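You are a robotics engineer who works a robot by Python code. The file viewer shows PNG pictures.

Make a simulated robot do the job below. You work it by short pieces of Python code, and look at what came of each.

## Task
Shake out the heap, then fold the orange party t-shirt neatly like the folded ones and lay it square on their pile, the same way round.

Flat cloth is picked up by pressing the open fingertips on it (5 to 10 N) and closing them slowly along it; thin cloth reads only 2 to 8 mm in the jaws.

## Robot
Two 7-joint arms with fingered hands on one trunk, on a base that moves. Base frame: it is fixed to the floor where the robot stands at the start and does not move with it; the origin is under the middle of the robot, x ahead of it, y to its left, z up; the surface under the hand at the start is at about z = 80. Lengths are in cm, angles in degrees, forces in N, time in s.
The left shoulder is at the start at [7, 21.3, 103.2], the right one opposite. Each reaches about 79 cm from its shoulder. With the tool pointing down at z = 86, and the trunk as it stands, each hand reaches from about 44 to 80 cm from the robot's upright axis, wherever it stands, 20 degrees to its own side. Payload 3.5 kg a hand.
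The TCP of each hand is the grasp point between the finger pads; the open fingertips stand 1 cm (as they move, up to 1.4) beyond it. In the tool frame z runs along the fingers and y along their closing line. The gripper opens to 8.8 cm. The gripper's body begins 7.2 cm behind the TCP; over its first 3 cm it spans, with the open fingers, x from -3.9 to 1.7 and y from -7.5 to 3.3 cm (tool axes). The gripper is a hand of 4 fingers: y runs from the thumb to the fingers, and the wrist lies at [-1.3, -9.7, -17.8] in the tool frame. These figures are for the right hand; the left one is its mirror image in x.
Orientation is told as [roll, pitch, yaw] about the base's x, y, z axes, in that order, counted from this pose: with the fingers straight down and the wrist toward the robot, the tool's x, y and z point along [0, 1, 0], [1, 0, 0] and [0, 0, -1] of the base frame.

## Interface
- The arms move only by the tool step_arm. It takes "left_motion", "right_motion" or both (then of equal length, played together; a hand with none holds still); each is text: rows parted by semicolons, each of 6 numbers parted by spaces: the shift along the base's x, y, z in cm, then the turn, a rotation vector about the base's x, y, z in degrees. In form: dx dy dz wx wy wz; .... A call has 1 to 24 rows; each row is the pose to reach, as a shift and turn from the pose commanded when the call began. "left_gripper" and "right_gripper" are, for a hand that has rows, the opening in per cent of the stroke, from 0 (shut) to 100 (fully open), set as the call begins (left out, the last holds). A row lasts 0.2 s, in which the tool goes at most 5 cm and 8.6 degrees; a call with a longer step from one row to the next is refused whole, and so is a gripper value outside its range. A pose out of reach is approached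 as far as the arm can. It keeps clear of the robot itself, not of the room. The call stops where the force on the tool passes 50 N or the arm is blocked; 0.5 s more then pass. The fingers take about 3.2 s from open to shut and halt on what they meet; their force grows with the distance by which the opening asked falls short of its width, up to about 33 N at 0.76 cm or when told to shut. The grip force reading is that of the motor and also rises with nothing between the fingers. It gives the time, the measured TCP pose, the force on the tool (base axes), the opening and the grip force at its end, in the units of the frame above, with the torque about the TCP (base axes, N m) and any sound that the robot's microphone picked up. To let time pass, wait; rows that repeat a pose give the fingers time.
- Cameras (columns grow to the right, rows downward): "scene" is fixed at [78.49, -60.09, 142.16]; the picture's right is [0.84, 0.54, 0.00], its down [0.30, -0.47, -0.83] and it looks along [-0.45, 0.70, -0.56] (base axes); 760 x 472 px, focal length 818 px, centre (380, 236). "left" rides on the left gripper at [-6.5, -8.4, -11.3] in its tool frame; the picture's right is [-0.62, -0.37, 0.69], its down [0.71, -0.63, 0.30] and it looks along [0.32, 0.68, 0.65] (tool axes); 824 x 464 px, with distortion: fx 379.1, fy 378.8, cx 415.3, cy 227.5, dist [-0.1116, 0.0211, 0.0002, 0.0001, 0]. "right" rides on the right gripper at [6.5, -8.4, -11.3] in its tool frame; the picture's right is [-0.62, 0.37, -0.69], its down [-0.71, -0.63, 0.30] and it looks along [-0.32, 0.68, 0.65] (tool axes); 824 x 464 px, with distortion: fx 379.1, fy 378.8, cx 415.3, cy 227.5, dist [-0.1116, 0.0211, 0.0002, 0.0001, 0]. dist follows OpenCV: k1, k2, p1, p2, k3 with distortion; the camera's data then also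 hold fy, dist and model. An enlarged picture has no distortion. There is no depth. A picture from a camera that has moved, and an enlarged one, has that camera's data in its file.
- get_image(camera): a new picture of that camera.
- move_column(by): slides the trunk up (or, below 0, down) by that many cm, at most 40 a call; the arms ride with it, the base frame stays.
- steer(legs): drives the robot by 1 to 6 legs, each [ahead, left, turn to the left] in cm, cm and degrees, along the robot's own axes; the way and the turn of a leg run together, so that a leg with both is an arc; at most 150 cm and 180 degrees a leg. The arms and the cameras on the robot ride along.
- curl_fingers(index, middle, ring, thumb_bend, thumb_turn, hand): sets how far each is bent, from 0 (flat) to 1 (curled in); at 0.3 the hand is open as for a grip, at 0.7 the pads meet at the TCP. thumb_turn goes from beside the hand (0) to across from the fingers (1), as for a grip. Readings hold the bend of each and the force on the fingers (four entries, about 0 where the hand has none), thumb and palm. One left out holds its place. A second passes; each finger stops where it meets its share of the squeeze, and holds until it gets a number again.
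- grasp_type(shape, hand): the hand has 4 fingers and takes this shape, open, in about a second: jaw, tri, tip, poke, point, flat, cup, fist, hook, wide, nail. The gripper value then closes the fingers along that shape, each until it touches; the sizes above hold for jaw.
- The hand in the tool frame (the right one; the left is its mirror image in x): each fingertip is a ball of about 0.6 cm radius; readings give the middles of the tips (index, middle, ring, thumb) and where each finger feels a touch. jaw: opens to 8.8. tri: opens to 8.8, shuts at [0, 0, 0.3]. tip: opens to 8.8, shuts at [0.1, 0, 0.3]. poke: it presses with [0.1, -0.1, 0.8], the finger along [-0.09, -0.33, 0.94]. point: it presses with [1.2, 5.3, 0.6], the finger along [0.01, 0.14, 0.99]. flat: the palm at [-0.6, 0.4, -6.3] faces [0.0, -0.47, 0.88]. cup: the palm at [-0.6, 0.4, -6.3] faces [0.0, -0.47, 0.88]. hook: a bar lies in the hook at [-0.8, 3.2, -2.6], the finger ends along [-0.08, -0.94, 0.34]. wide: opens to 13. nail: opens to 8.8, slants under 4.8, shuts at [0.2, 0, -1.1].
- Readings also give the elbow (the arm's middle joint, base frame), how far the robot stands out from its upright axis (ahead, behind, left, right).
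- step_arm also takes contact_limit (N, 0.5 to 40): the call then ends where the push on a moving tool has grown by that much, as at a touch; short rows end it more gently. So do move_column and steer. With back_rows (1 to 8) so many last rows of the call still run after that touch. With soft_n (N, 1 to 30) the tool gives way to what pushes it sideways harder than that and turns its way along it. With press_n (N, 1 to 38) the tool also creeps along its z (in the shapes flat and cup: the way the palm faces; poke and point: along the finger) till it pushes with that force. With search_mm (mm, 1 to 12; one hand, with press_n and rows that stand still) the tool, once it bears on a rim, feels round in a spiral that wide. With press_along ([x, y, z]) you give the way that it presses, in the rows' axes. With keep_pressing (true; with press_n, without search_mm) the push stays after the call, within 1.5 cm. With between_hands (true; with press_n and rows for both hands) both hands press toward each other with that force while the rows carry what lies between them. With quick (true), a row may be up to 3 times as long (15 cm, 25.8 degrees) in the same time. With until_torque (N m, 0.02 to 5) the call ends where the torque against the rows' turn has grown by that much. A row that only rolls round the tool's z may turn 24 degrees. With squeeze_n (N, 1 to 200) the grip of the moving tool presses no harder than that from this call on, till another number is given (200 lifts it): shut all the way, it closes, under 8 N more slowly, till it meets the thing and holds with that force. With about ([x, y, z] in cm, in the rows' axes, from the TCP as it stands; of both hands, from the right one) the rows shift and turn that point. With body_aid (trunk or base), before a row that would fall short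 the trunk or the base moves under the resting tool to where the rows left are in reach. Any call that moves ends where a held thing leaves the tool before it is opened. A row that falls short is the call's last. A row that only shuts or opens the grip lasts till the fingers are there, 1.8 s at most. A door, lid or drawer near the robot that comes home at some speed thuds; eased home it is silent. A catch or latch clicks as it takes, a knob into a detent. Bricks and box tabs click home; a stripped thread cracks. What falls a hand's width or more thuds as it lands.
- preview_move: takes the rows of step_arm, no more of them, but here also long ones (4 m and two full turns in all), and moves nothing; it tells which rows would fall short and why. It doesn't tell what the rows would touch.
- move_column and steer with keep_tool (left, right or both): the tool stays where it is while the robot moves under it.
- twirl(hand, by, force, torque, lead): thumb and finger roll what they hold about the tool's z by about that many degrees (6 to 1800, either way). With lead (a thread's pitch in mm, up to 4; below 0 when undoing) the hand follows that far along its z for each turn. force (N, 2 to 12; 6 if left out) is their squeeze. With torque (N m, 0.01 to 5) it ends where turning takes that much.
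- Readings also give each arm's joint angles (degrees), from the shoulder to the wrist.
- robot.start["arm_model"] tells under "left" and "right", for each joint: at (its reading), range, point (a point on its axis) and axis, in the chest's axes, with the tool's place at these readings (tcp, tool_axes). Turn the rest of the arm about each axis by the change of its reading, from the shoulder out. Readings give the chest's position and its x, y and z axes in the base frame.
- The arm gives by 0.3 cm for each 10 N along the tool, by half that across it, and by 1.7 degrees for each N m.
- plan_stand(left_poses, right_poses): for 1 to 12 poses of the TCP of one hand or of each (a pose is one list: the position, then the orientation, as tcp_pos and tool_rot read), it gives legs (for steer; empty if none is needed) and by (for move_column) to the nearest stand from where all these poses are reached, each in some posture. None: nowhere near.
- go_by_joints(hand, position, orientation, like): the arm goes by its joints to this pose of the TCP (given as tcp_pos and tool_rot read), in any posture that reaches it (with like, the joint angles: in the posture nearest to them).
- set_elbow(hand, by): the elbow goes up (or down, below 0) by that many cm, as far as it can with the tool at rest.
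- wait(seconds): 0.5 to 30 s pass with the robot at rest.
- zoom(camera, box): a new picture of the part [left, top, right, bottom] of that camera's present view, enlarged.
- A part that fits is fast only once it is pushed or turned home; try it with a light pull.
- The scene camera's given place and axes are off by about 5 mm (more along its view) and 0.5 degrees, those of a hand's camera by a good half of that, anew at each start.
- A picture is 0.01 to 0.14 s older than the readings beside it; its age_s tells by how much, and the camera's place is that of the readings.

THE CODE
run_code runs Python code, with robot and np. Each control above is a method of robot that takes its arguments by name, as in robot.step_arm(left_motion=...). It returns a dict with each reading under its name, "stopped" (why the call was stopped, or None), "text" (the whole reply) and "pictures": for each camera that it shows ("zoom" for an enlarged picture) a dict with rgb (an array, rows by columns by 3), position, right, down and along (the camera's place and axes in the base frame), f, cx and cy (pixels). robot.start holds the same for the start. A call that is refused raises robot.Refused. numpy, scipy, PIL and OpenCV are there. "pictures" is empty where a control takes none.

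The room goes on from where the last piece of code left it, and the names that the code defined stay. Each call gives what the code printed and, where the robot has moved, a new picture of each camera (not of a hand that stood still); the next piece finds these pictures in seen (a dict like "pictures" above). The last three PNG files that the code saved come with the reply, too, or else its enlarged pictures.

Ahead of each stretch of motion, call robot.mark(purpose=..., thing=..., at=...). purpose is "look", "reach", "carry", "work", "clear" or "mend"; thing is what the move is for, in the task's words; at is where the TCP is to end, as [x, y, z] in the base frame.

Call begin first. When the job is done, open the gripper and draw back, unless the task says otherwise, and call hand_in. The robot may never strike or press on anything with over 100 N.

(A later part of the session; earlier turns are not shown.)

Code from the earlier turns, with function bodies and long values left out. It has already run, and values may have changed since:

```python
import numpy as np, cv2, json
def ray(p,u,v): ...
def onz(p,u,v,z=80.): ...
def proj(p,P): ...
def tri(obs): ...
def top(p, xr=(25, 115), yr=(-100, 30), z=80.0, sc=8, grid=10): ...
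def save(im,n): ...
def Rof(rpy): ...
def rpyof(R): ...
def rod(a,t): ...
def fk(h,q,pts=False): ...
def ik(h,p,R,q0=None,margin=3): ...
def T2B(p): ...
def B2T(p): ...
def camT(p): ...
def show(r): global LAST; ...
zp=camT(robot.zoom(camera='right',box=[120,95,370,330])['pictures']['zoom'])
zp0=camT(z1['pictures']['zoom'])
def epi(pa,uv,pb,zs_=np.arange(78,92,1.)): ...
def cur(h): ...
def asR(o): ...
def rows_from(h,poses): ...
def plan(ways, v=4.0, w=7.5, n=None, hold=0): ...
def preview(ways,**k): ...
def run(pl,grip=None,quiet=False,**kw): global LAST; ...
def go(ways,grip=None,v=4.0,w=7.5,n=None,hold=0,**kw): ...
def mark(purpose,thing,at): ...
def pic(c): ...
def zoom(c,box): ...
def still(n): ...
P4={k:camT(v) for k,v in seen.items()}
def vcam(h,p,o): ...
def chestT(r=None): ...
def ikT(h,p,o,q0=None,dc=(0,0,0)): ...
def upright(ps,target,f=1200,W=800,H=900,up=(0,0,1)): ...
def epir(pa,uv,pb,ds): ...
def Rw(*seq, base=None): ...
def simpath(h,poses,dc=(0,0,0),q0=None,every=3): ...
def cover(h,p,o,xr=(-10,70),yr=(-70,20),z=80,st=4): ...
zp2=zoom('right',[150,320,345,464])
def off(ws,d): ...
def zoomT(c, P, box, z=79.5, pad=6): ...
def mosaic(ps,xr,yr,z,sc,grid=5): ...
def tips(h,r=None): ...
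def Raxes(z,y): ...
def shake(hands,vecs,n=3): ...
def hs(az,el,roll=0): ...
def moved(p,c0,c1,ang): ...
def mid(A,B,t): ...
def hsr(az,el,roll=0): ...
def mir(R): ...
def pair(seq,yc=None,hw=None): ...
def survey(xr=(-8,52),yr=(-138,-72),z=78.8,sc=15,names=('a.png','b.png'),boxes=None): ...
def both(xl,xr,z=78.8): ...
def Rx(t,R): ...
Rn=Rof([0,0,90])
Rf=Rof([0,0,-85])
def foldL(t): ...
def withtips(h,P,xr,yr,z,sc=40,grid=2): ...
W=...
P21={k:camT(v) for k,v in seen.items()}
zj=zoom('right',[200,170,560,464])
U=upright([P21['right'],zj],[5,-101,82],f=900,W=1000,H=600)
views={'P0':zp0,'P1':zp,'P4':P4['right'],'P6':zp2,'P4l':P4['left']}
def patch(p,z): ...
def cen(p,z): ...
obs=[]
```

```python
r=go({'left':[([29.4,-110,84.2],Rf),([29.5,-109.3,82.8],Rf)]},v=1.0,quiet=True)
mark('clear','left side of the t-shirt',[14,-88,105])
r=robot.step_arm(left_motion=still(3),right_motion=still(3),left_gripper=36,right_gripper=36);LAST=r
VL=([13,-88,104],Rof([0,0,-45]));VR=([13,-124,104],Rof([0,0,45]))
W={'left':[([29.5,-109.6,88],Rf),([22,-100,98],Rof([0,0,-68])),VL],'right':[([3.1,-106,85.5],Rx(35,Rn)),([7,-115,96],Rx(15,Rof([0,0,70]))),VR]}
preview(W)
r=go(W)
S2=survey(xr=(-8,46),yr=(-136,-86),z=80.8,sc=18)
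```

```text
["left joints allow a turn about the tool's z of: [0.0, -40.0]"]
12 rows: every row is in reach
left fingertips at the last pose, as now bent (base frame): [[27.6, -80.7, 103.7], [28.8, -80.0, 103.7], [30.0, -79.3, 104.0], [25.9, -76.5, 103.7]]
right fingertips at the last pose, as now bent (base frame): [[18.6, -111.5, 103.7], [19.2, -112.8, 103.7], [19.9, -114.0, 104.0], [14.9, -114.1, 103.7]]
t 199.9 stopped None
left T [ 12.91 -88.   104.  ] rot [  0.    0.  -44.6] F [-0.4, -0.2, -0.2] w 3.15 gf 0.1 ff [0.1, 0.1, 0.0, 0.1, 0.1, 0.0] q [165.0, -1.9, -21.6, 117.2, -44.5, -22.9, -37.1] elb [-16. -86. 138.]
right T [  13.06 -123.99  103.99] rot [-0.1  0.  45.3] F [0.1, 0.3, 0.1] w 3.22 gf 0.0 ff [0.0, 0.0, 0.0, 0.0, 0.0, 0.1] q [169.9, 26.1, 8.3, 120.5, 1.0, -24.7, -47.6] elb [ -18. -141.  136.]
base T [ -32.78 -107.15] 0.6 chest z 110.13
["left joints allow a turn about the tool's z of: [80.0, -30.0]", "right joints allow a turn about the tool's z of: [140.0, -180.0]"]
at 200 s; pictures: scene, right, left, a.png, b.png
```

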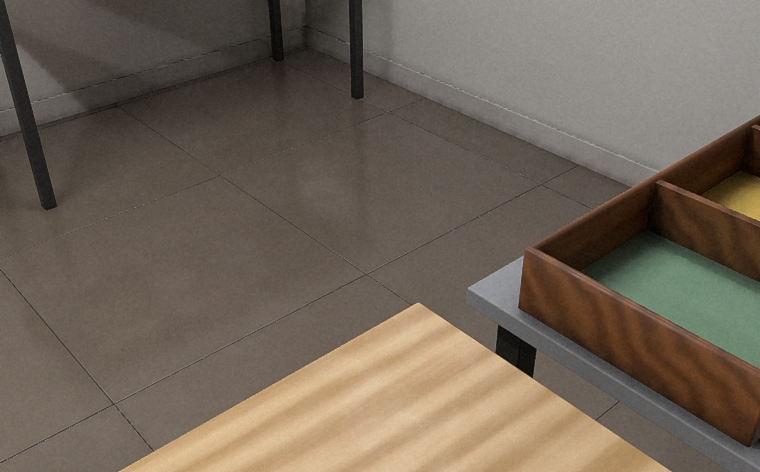

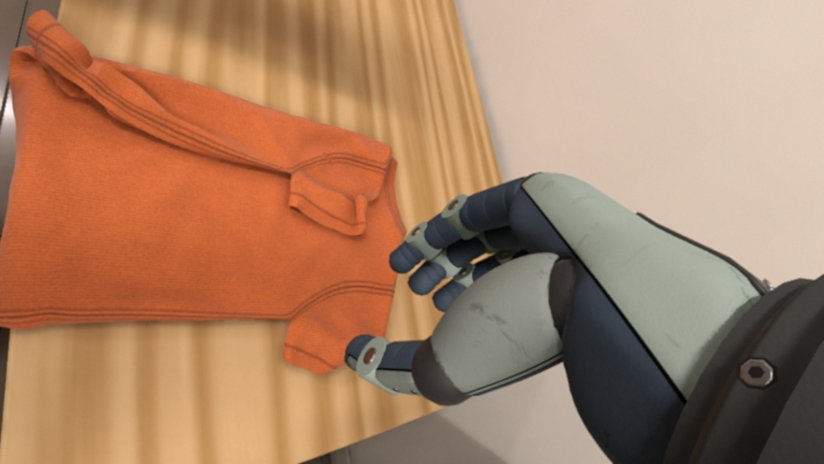

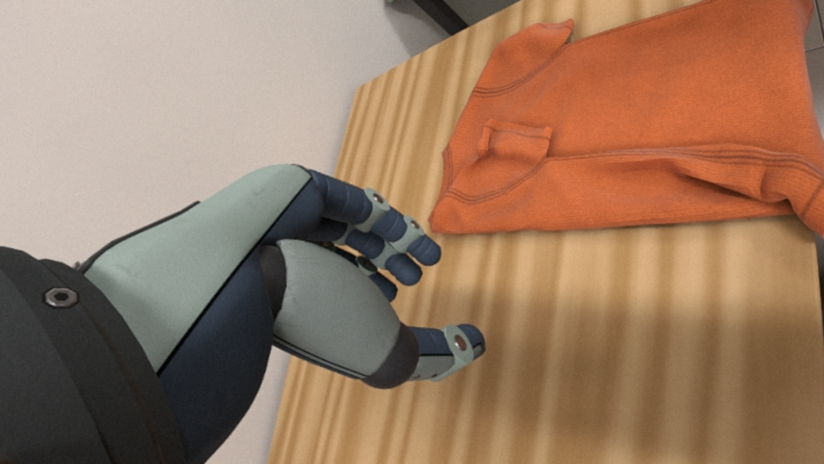

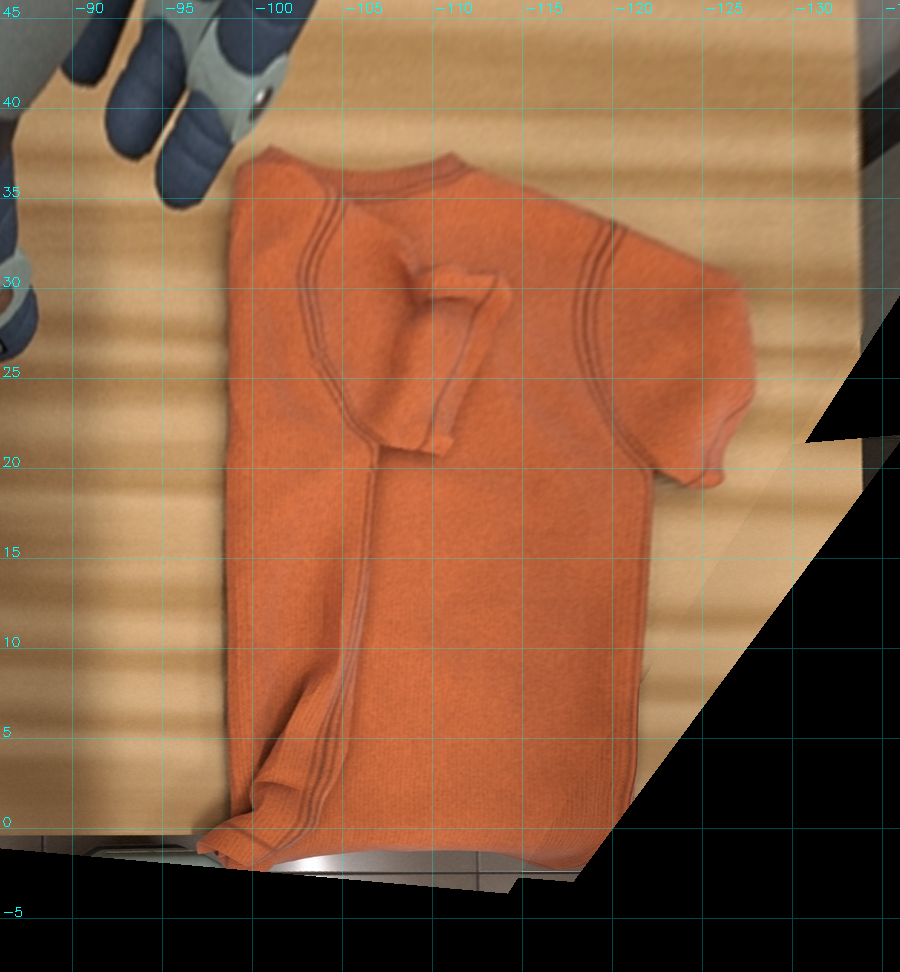

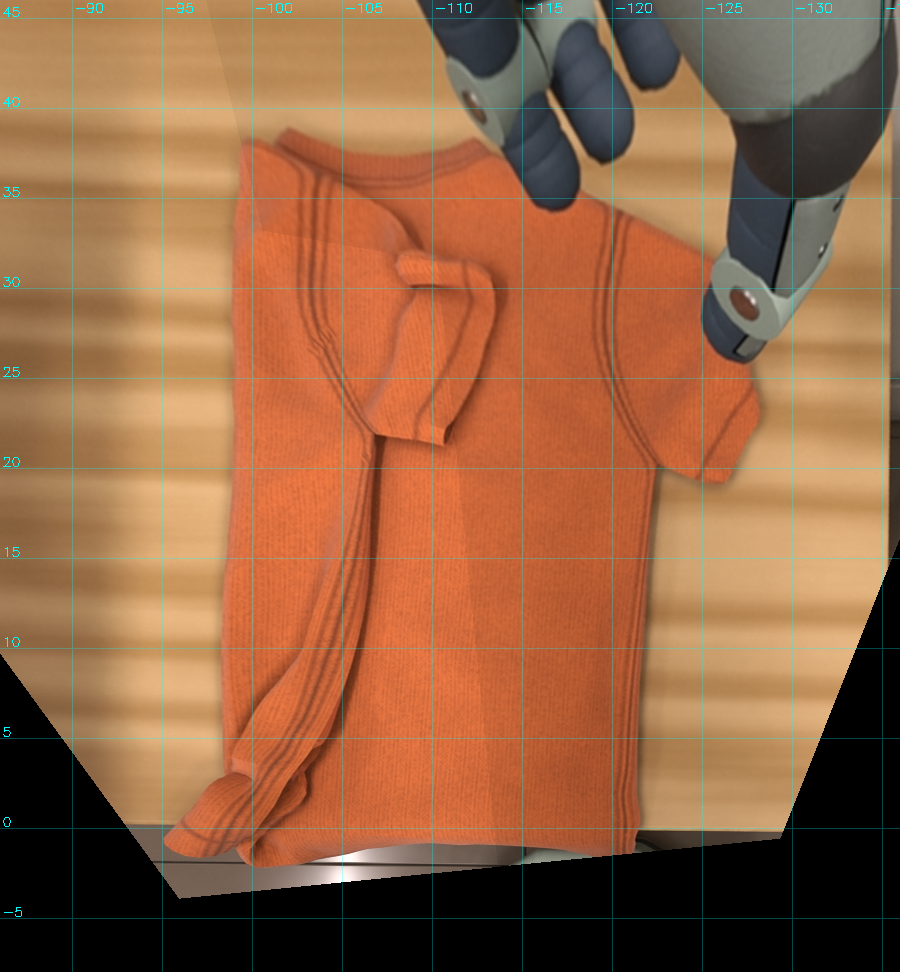

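```python
PL,PR=S2['left'][0],S2['right'][0]
za=zoomT('right',PR,(-5,12,-108,-94),z=82);zb=zoomT('left',PL,(-5,12,-108,-94),z=82)
save(za['rgb'],'a.png');save(zb['rgb'],'b.png')
for k,(a,b) in {'corner':((-1.2,-97),(-0.8,-95.1)),'hemline/seam':((-1.5,-99.2),(-0.9,-97.7)),'bump':((2.5,-100.3),(3.2,-99)),'armpitL':((21.2,-106.9),(22,-106.8)),'armpitR':((20,-122.2),(20.2,-122.5)),'collarL':((37.9,-101),(38.9,-102)),'shoulder fold':((36.8,-99.2),(38.1,-99.5))}.items(): print(k,both(a,b,80.8))
print(PL['position'],PR['position'])
```

```text
corner ([-0.84, -96.51, 82.43], 0.19)
hemline/seam ([-1.07, -98.72, 82.1], 0.29)
bump ([2.83, -99.86, 81.93], 0.34)
armpitL ([21.54, -106.94, 80.9], 0.34)
armpitR ([20.22, -122.49, 80.56], 0.09)
collarL ([39.41, -101.51, 79.82], 0.35)
shoulder fold ([37.82, -99.46, 80.42], 0.45)
[  2.36289858 -86.76289305 115.34      ] [   2.54545057 -125.3513625   115.38      ]
at 200 s; pictures: a.png, b.png
```

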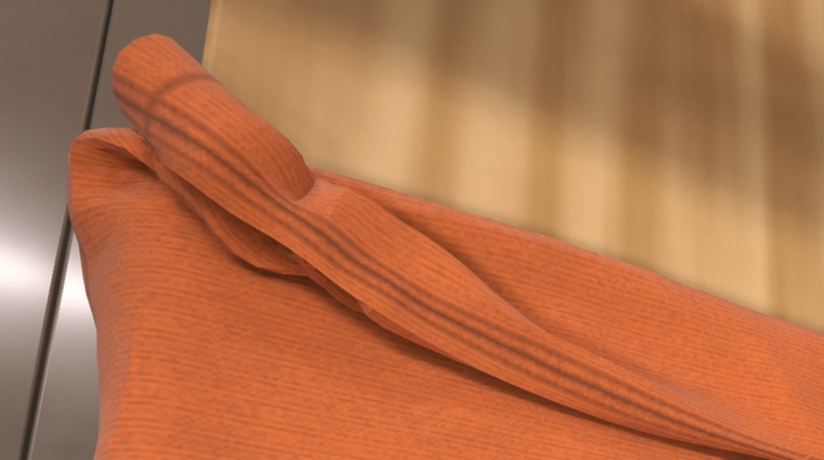

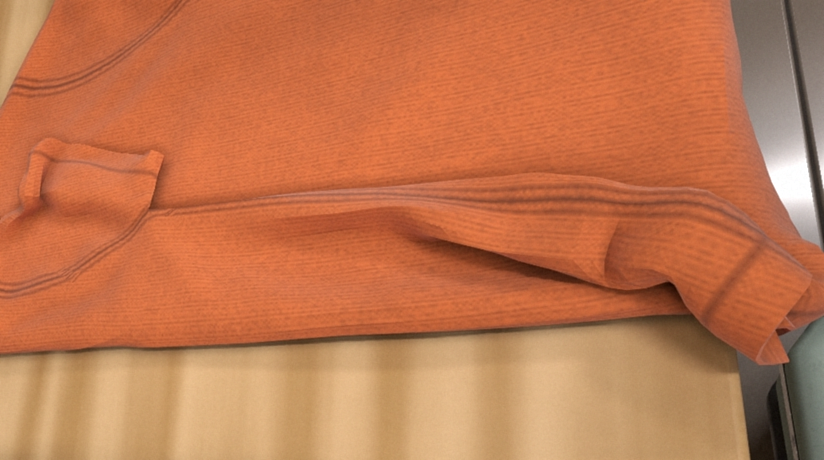

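```python
Rn2=Rof([0,0,45]);Rf2=Rof([0,0,-15])
W={'left':[([26,-106,94],Rof([0,0,-22])),([30.4,-111.8,85.5],Rf2)],'right':[([3,-106,93],Rof([0,0,45])),([-0.7,-98.5,86],Rn2)]}
preview(W)
def arcposes(c,z0,rad,angs,x,Rs): return [([x,c+r_*np.cos(np.radians(a)),z0+r_*np.sin(np.radians(a))],R) for r_,a,R in zip(rad,angs,Rs)]
q=LAST['left_joint angles']
for p,R in W['left']+[([30.4,-111.8,81.4],Rf2),([30.4,-100,93],Rx(-20,Rf2)),([30.4,-87.5,88.5],Rx(-45,Rf2))]:
    q,e1,e2=ikT('left',p,R,q);print('L',p,q.round(0),round(e1,1))
q=LAST['right_joint angles']
for p,R in W['right']+[([-.7,-98.5,81.8],Rn2),([-2,-98,88],Rof([0,0,80])),([-2,-90.6,85.6],Rx(-25,Rof([0,0,90]))),([-2.5,-102.2,82],Rx(45,Rof([0,0,90])))]:
    q,e1,e2=ikT('right',p,R,q);print('R',p,q.round(0),round(e1,1))
```

```text
11 rows: every row is in reach
left fingertips at the last pose, as now bent (base frame): [[38.6, -107.8, 85.2], [39.4, -106.6, 85.2], [40.1, -105.4, 85.5], [35.1, -105.0, 85.2]]
right fingertips at the last pose, as now bent (base frame): [[12.6, -83.2, 85.7], [13.2, -84.4, 85.7], [13.9, -85.7, 86.0], [8.9, -85.8, 85.7]]
L [26, -106, 94] [140. -20.   6.  89. -12. -10.   5.] 0.0
L [30.4, -111.8, 85.5] [116. -20.  21.  65.  15. -12.  -1.] 0.0
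L [30.4, -111.8, 81.4] [110. -20.  21.  62.  16.  -9.  -3.] 0.0
L [30.4, -100, 93] [127.  10.  21.  85.  -5.  -7. -10.] 0.0
L [30.4, -87.5, 88.5] [107.  37.  23.  71. -32. -21. -18.] 0.0
R [3, -106, 93] [157.  -2.  35. 138.   3.  14. -14.] 0.0
R [-0.7, -98.5, 86] [146. -20.  49. 131.  16.  25.   4.] 0.0
R [-0.7, -98.5, 81.8] [132. -20.  48. 128.  24.  32.   1.] 0.0
R [-2, -98, 88] [135.  -1.  47. 128.   3.  10. -49.] 0.0
R [-2, -90.6, 85.6] [111. -20.  76.  89.  57. -15. -65.] 0.0
R [-2.5, -102.2, 82] [  66.   47.   65.  122.  -11.  -11. -129.] 0.0
at 200 s; pictures: scene
```

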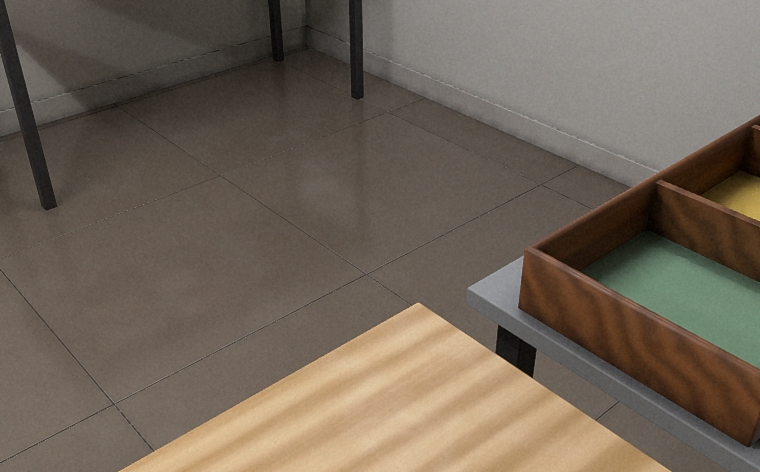

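```python
mark('mend','left side of the t-shirt: take hem corner and sleeve end again',[-0.7,-98.5,81.8])
Rn2=Rof([0,0,48]);W['right'][-1]=([-0.7,-98.5,86],Rn2)
r=go(W,grip={'left':36,'right':40})
Pl=pic('left');Pr=pic('right')
zl=zoom('left',[400,220,640,450]);zr=zoom('right',[190,220,440,450])
save(withtips('left',[Pl,zl],(22,38),(-120,-102),81.6),'a.png');save(withtips('right',[Pr,zr],(-7,9),(-107,-91),82.3),'b.png')
```

```text
t 203.1 stopped None
left T [  30.51 -111.76   85.43] rot [ -0.3   0.3 -15.4] F [-0.5, -0.2, 0.0] w 3.15 gf 0.0 ff [0.0, 0.0, 0.0, 0.1, 0.0, 0.0] q [114.7, -15.9, 28.7, 64.9, 21.8, -10.1, -8.2] elb [  1. -95. 120.]
right T [ -0.71 -98.37  86.02] rot [ 0.1  0.1 48. ] F [0.0, 0.3, 0.5] w 3.53 gf 0.0 ff [0.0, 0.0, 0.1, 0.1, 0.0, 0.1] q [138.1, -13.2, 52.9, 131.2, 24.1, 26.0, -3.3] elb [  -5. -119.  130.]
base T [ -32.78 -107.15] 0.6 chest z 110.2
["left joints allow a turn about the tool's z of: [60.0, -10.0]", "right joints allow a turn about the tool's z of: [0.0, -80.0]"]
at 203 s; pictures: scene, right, left, a.png, b.png
```

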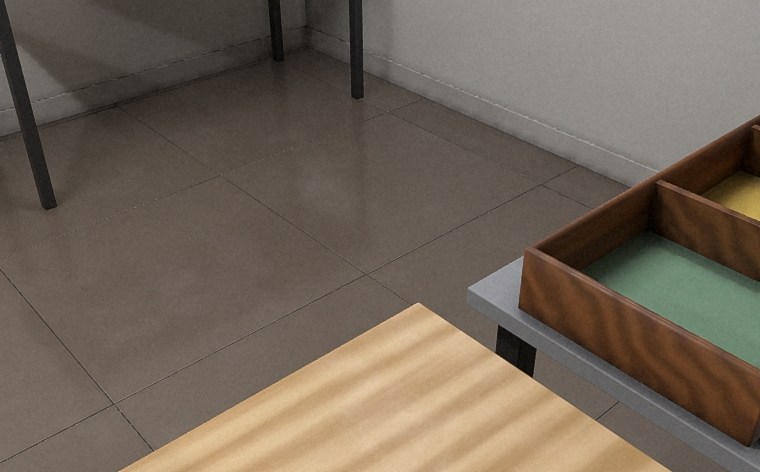

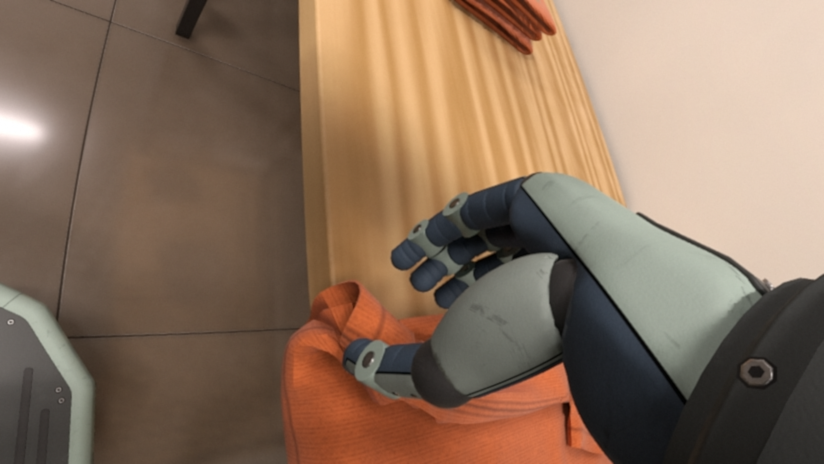

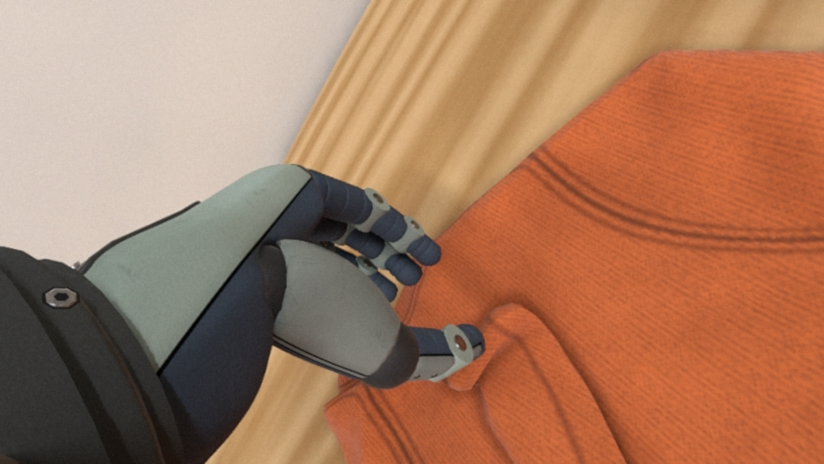

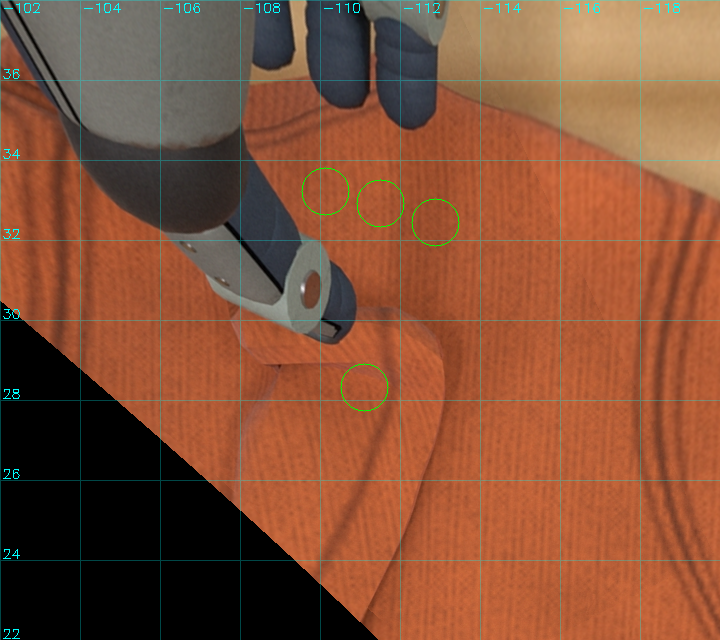

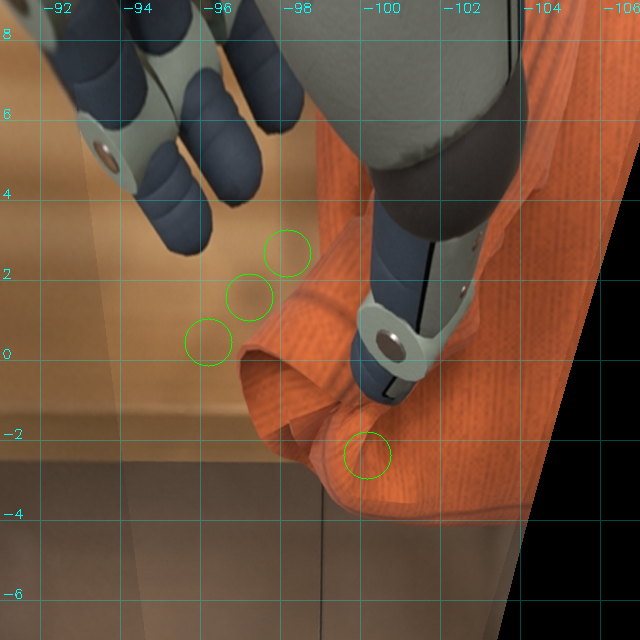

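```python
save(epir(za,[(155,35),(113,75),(148,122),(210,78),(120,100)],zr,np.arange(40,48,.5)),'a.png');save(zr['rgb'],'b.png')
```

```text
at 203 s; pictures: a.png, b.png
```

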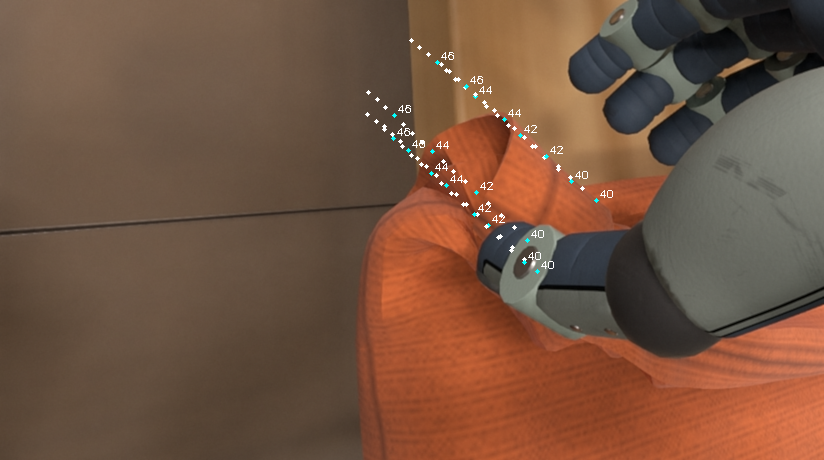

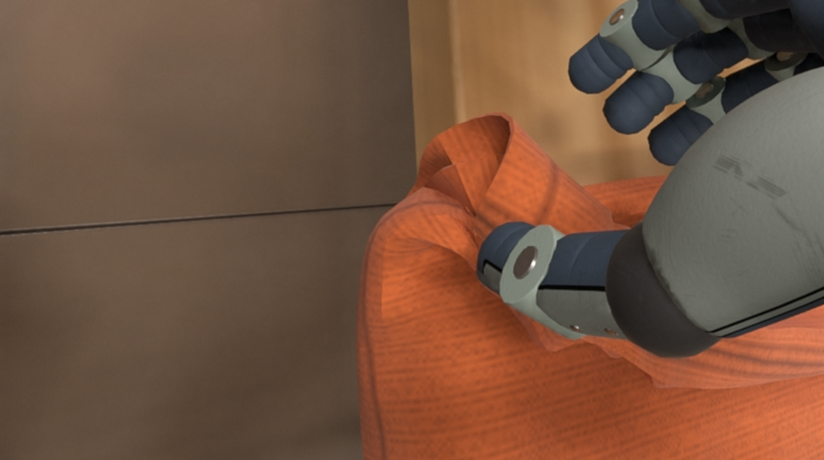

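```python
for uv,t in [((155,35),42.6),((120,100),42),((148,122),41.3),((210,78),41.7)]: print((za['position']+ray(za,*uv)*t).round(1))
W={'left':[([29.6,-111.1,83.3],Rf2),([29.5,-111.0,81.45],Rf2)],'right':[([-0.5,-98.9,84],Rn2),([-0.4,-99.0,82.05],Rn2)]}
r=go(W,v=1.2,quiet=True);print(r['left_ft_force'],r['right_ft_force'])
save(zoom('right',[250,200,480,420])['rgb'],'a.png');save(zoom('left',[360,200,590,420])['rgb'],'b.png')
```

```text
[ -0.6 -97.4  83.4]
[ -1.2 -99.5  82.5]
[  -0.6 -100.2   82.8]
[  0.6 -98.5  83.6]
["left joints allow a turn about the tool's z of: [70.0, -20.0]", "right joints allow a turn about the tool's z of: [10.0, -80.0]"]
[-0.1, -0.3, 0.5] [0.1, 0.2, 0.4]
at 205 s; pictures: scene, right, left, a.png, b.png
```

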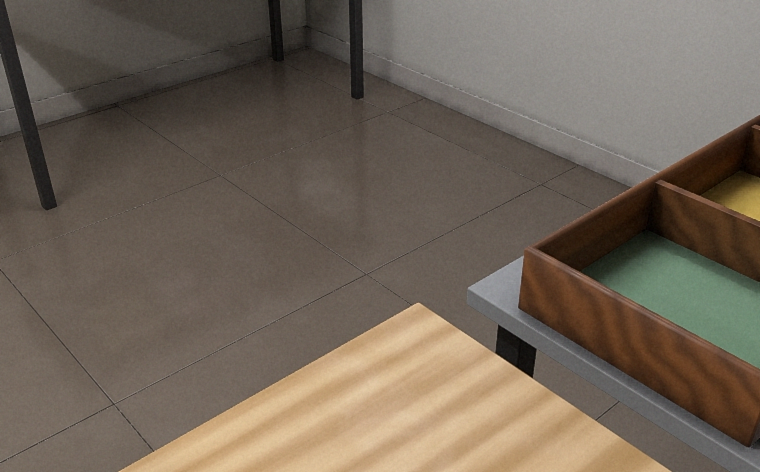

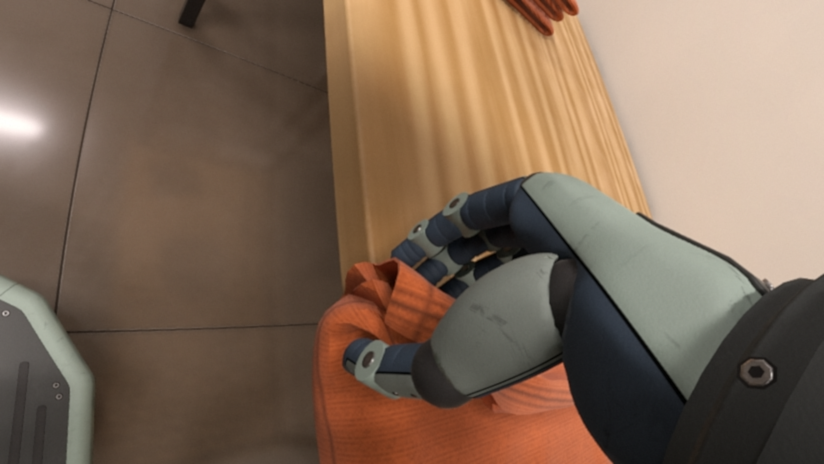

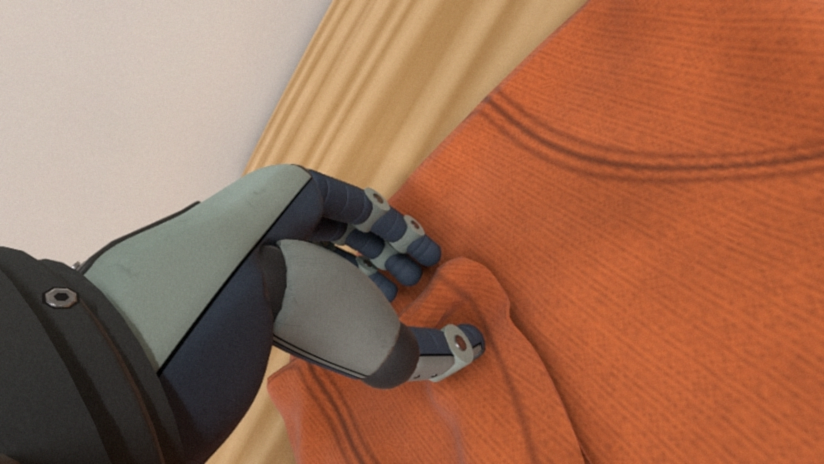

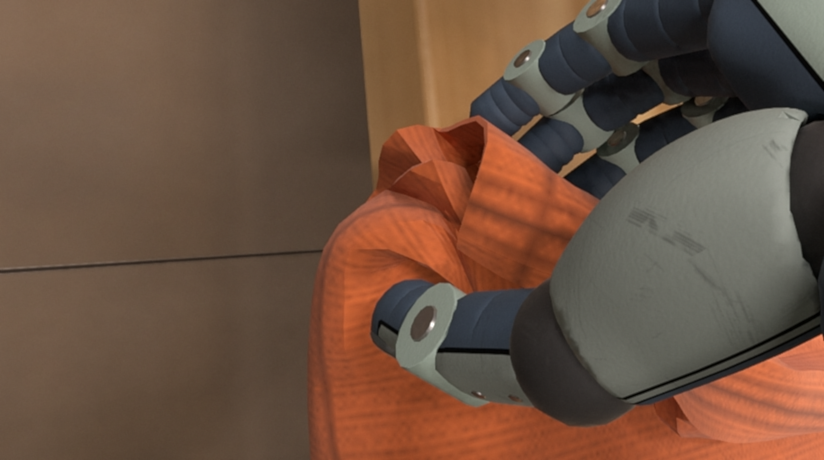

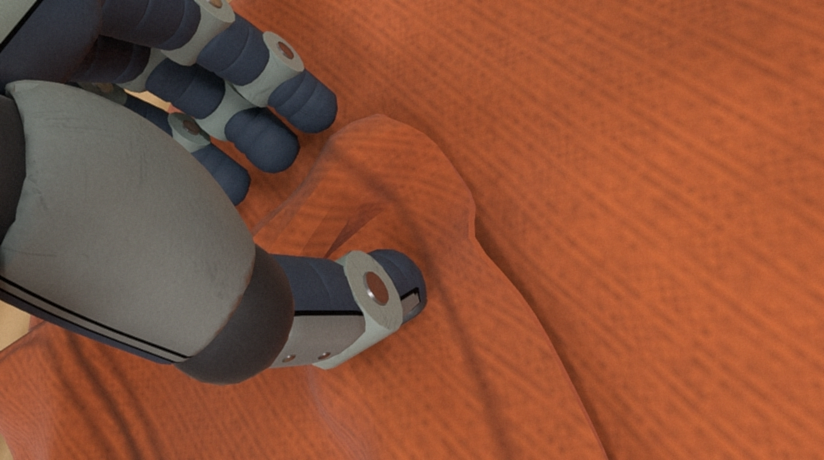

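```python
pr=np.array([-0.3,-99.0,82.5]);pl_=cur('left')[0]
r=run({'left':[(pl_,Rf2)]*8,'right':[(pr,Rn2)]*8},grip={'left':0,'right':0});print(r['left_fingertips'],r['right_fingertips'])
```

```text
t 206.8 stopped None
left T [  29.48 -111.01   81.52] rot [  0.   -0.3 -14.9] F [-0.6, -0.4, 0.1] w 0.0 gf 33.0 ff [0.0, 0.1, 0.0, 0.0, 0.0, 0.1] q [111.2, -15.6, 27.5, 67.8, 21.1, -3.6, -7.3] elb [  1. -95. 118.]
right T [ -0.31 -99.01  82.51] rot [ 0.1 -0.3 47.6] F [0.2, 0.4, 0.4] w 0.0 gf 32.8 ff [0.0, 0.0, 0.0, 0.0, 0.1, 0.0] q [126.2, -11.4, 51.7, 129.5, 29.5, 33.1, -7.9] elb [  -1. -120.  126.]
base T [ -32.78 -107.15] 0.6 chest z 110.21
["left joints allow a turn about the tool's z of: [70.0, -20.0]", "right joints allow a turn about the tool's z of: [10.0, -80.0]"]
[[-0.56, 0.44, 0.4], [0.98, 0.09, 0.43], [2.33, -0.12, -0.04], [0.0, -0.23, 0.4]] [[0.44, 0.39, 0.42], [-0.88, 0.29, 0.43], [-2.36, -0.12, 0.11], [-0.1, -0.84, 0.37]]
at 207 s; pictures: scene, right, left
```

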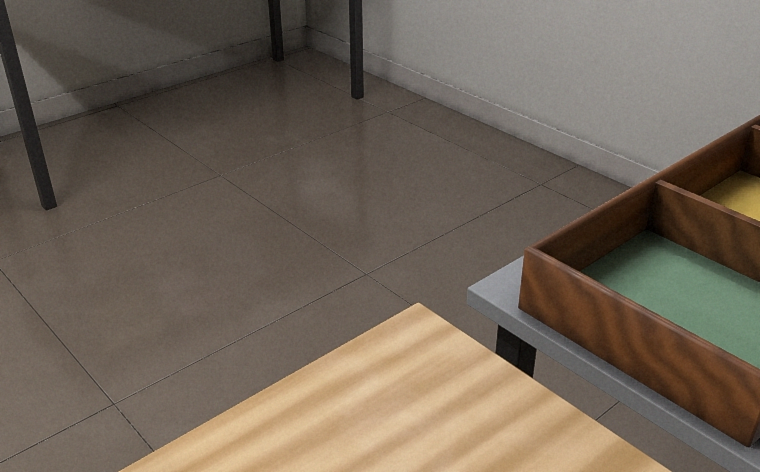

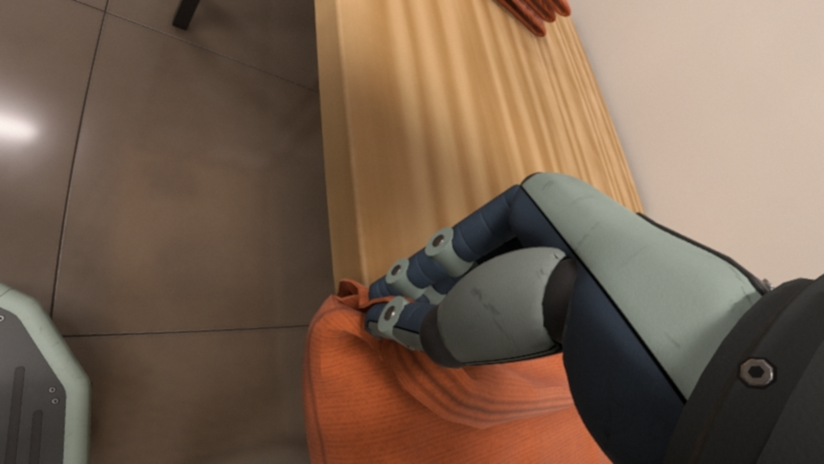

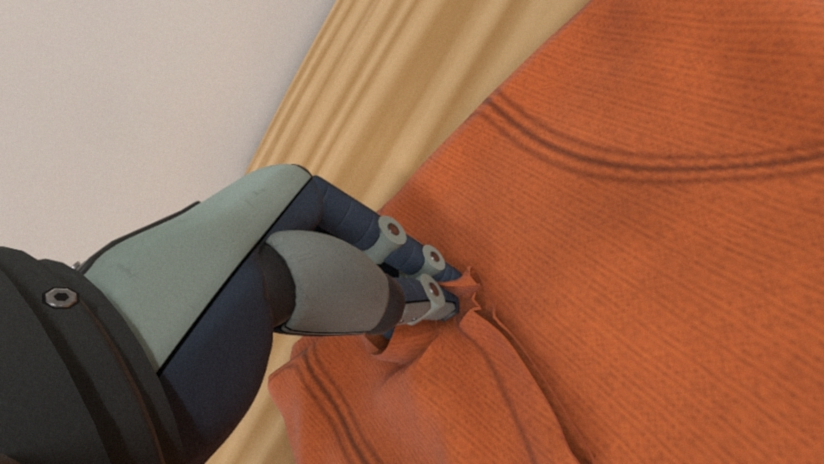

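```python
mark('mend','left side of the t-shirt: open the fold and lay it again',[29.5,-110,82.6])
W={'left':[([29.5,-108.5,87],Rx(-5,Rf2)),([29.5,-101,91.5],Rx(-18,Rf2))],'right':[([-1.2,-98.8,84.5],Rof([0,0,62])),([-2,-97.5,86.3],Rof([0,0,80]))]}
preview(W,v=2.5);r=go(W,v=2.5)
```

```text
8 rows: every row is in reach
left fingertips at the last pose, as now bent (base frame): [[39.0, -96.4, 91.3], [39.8, -95.0, 90.8], [40.1, -93.7, 90.8], [39.0, -95.5, 91.1]]
right fingertips at the last pose, as now bent (base frame): [[9.5, -83.2, 86.0], [11.0, -83.6, 85.9], [11.9, -84.6, 86.3], [9.8, -84.0, 86.1]]
t 210.7 stopped None
left T [  29.4  -101.01   91.55] rot [-17.3  -4.5 -14.3] F [0.1, 0.0, 0.0] w 0.0 gf 33.2 ff [0.1, 0.1, 0.0, 0.0, 0.0, 0.0] q [125.6, 12.3, 27.2, 88.2, 3.3, -3.6, -14.3] elb [ -1. -80. 125.]
right T [ -2.03 -97.53  86.36] rot [ 0.   0.  79.9] F [0.3, 0.0, 0.2] w 0.0 gf 33.3 ff [0.1, 0.1, 0.1, 0.0, 0.0, 0.0] q [127.2, 0.9, 51.5, 127.2, 11.1, 13.1, -51.7] elb [  -1. -126.  127.]
base T [ -32.78 -107.15] 0.6 chest z 110.21
["left joints allow a turn about the tool's z of: [80.0, -80.0]", "right joints allow a turn about the tool's z of: [30.0, -90.0]"]
at 211 s; pictures: scene, right, left
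```

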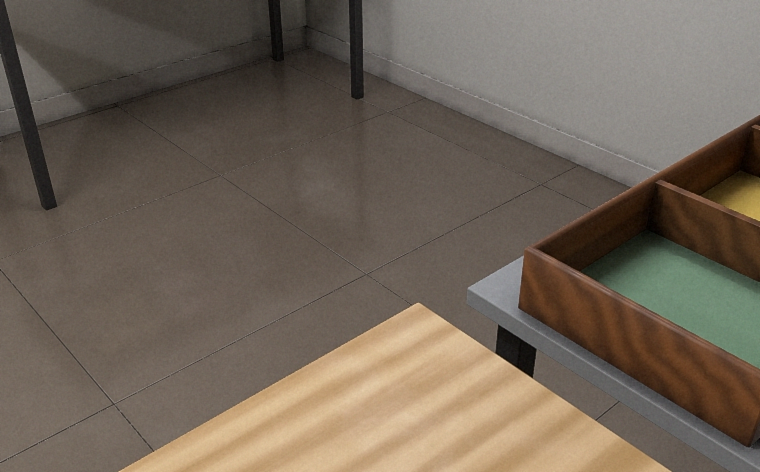

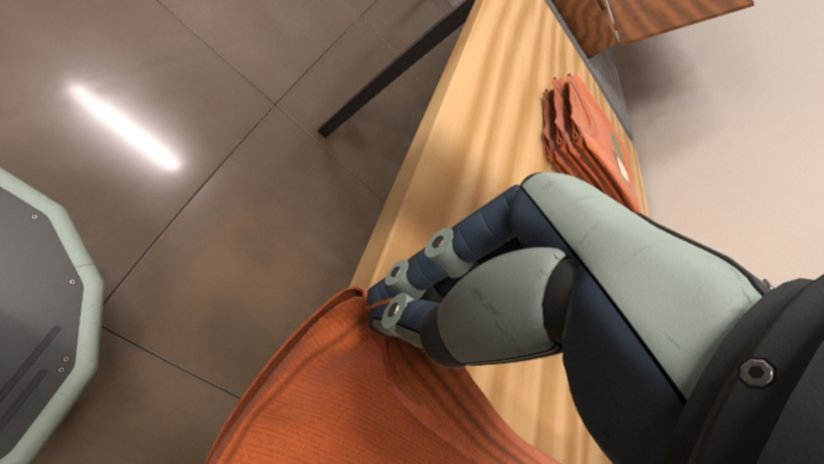

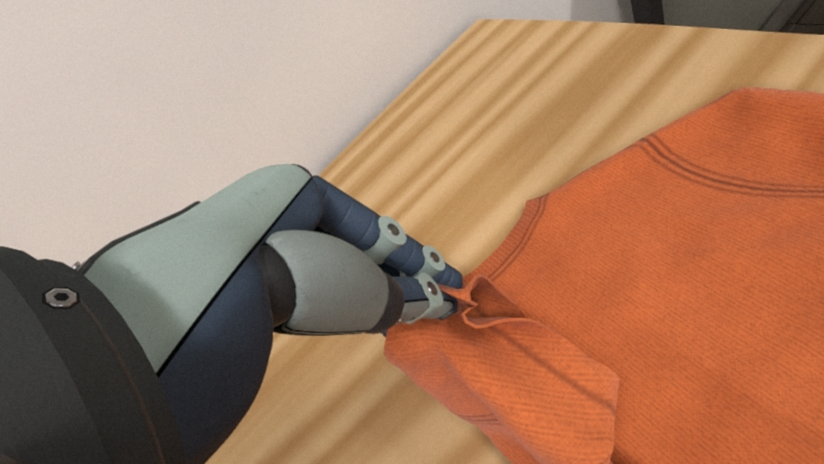

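```python
W={'left':[([29.5,-93.5,91],Rx(-30,Rf2)),([29.5,-88,86.5],Rx(-38,Rf2))],'right':[([-2.2,-94.8,85.6],Rx(-5,Rof([0,0,88]))),([-2.2,-92,83.6],Rx(-12,Rof([0,0,90])))]}
preview(W,v=2.5);r=go(W,v=2.5)
Pl=pic('left');Pr=pic('right')
save(mosaic([Pl],(5,45),(-134,-84),80.5,18),'a.png');save(mosaic([Pr],(-8,22),(-115,-85),80.5,24),'b.png')
```

```text
8 rows: every row is in reach
left fingertips at the last pose, as now bent (base frame): [[42.8, -84.0, 86.5], [43.5, -83.0, 85.5], [43.8, -81.6, 85.0], [42.7, -83.2, 86.1]]
right fingertips at the last pose, as now bent (base frame): [[10.8, -78.0, 83.3], [12.3, -78.1, 83.1], [13.5, -78.9, 83.6], [11.3, -78.6, 83.5]]
t 213.5 stopped None
left T [ 29.52 -88.04  86.43] rot [-37.1  -9.4 -11.9] F [-0.5, -0.6, 0.6] w 0.0 gf 32.9 ff [0.1, 0.0, 0.0, 0.1, 0.1, 0.0] q [109.9, 36.8, 23.6, 78.6, -23.1, -15.3, -25.5] elb [ -2. -69. 116.]
right T [ -2.17 -92.02  83.53] rot [-0.1 11.9 90.3] F [0.2, 0.2, 0.4] w 0.0 gf 33.0 ff [0.0, 0.1, 0.0, 0.0, 0.1, 0.0] q [125.6, -16.4, 54.4, 107.4, 16.3, -5.5, -52.1] elb [  -2. -118.  125.]
base T [ -32.78 -107.15] 0.6 chest z 110.19
["left joints allow a turn about the tool's z of: [50.0, -130.0]", "right joints allow a turn about the tool's z of: [10.0, -40.0]"]
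at 215 s; pictures: scene, right, left, a.png, b.png
```

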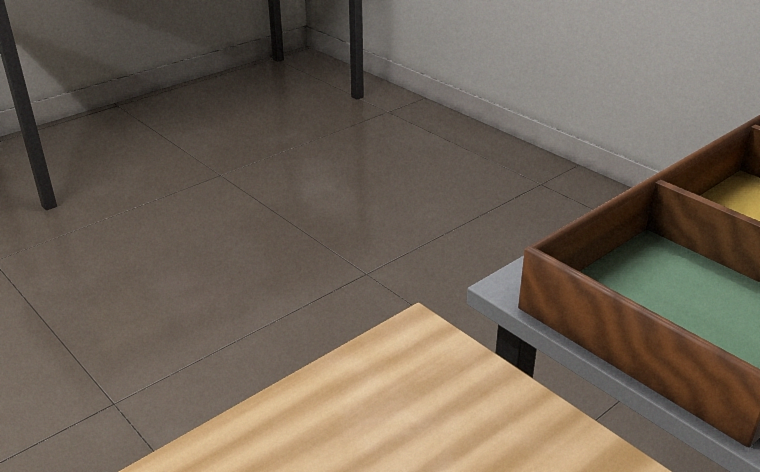

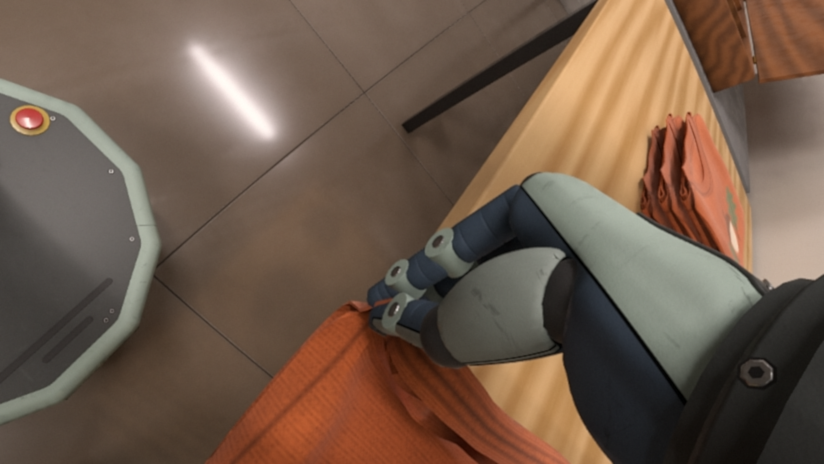

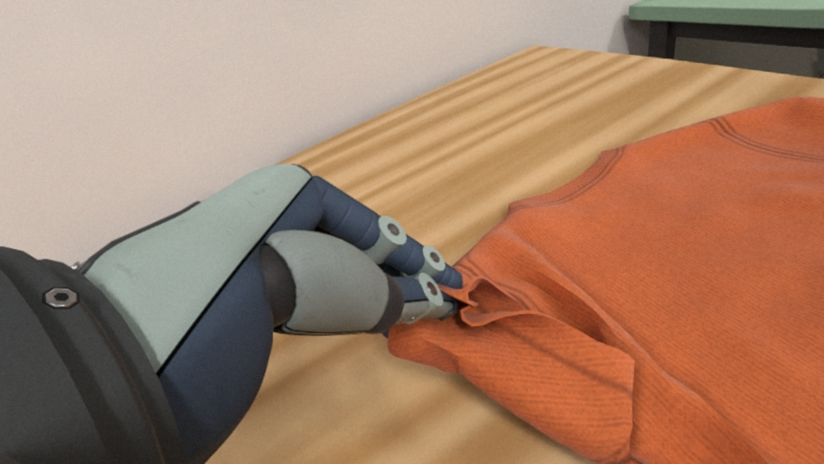

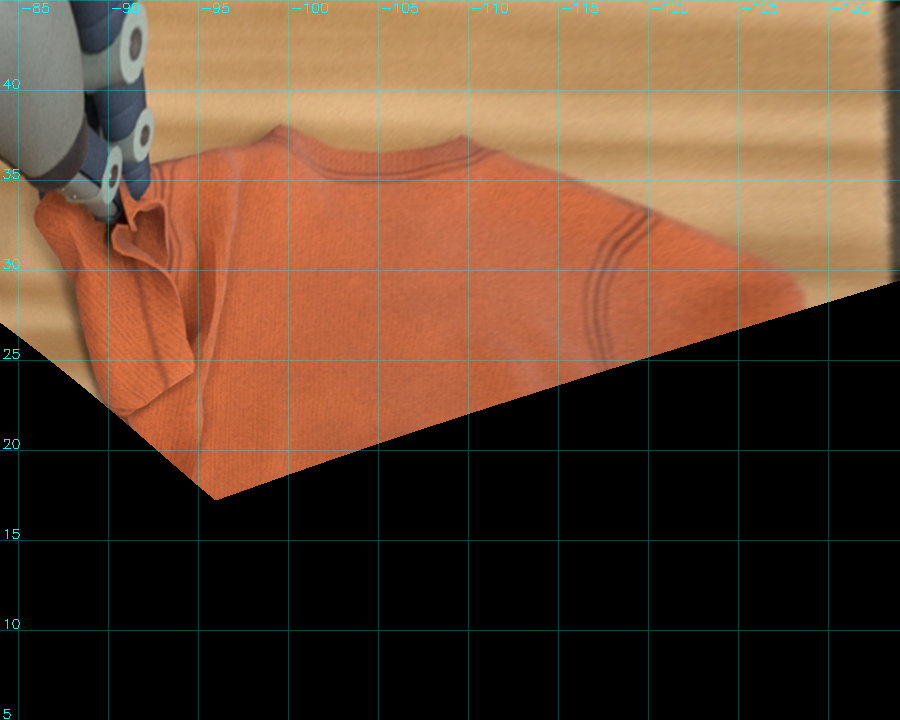

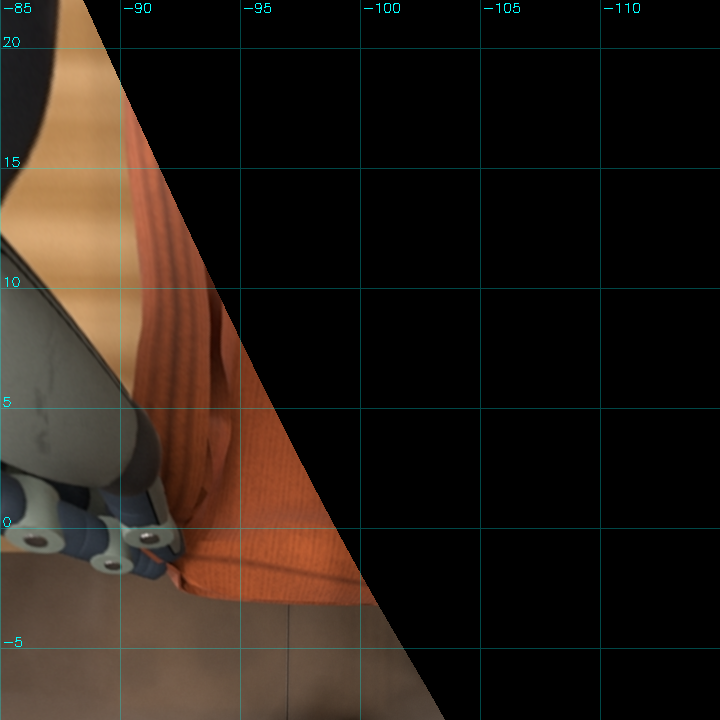

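```python
Rf3=Rof([0,0,-25])
W={'left':[([29.5,-92.5,91.5],Rx(-25,Rf2)),([29.5,-99,92],Rx(-12,Rf3)),([29.7,-105,88.5],Rf3),([29.8,-108,83.8],Rx(8,Rf3))],
   'right':[([-2.2,-93.7,85],Rn),([-2.2,-96.2,85.5],Rx(8,Rn)),([-2.2,-98.5,84.6],Rx(16,Rn)),([-2.2,-99.8,82.8],Rx(22,Rn))]}
preview(W,v=2.2);r=go(W,v=2.2)
Pl=pic('left');Pr=pic('right')
save(mosaic([Pl],(15,45),(-130,-90),80.8,22),'a.png');save(mosaic([Pr],(-8,22),(-115,-85),81,24),'b.png')
```

```text
15 rows: every row is in reach
left fingertips at the last pose, as now bent (base frame): [[37.4, -103.0, 83.3], [38.4, -101.8, 83.4], [38.9, -100.6, 84.1], [37.4, -102.2, 83.5]]
right fingertips at the last pose, as now bent (base frame): [[8.6, -85.3, 82.6], [10.2, -85.4, 82.6], [11.2, -86.4, 82.8], [9.1, -85.9, 82.5]]
t 220.8 stopped None
left T [  29.81 -108.     83.74] rot [  7.2   3.2 -24.7] F [-0.3, -0.5, 0.2] w 0.0 gf 33.2 ff [0.1, 0.0, 0.1, 0.0, 0.0, 0.1] q [116.0, -14.8, 23.1, 69.6, 16.7, -10.0, -17.7] elb [  1. -94. 120.]
right T [ -2.12 -99.83  82.91] rot [  0.3 -21.8  89.9] F [0.1, 0.4, 0.0] w 0.0 gf 33.2 ff [0.0, 0.0, 0.1, 0.1, 0.0, 0.0] q [105.9, 20.3, 38.2, 128.2, -17.0, 11.8, -98.5] elb [   3. -137.  116.]
base T [ -32.78 -107.15] 0.6 chest z 110.16
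["left joints allow a turn about the tool's z of: [60.0, -20.0]", "right joints allow a turn about the tool's z of: [40.0, -110.0]"]
at 222 s; pictures: scene, right, left, a.png, b.png
```

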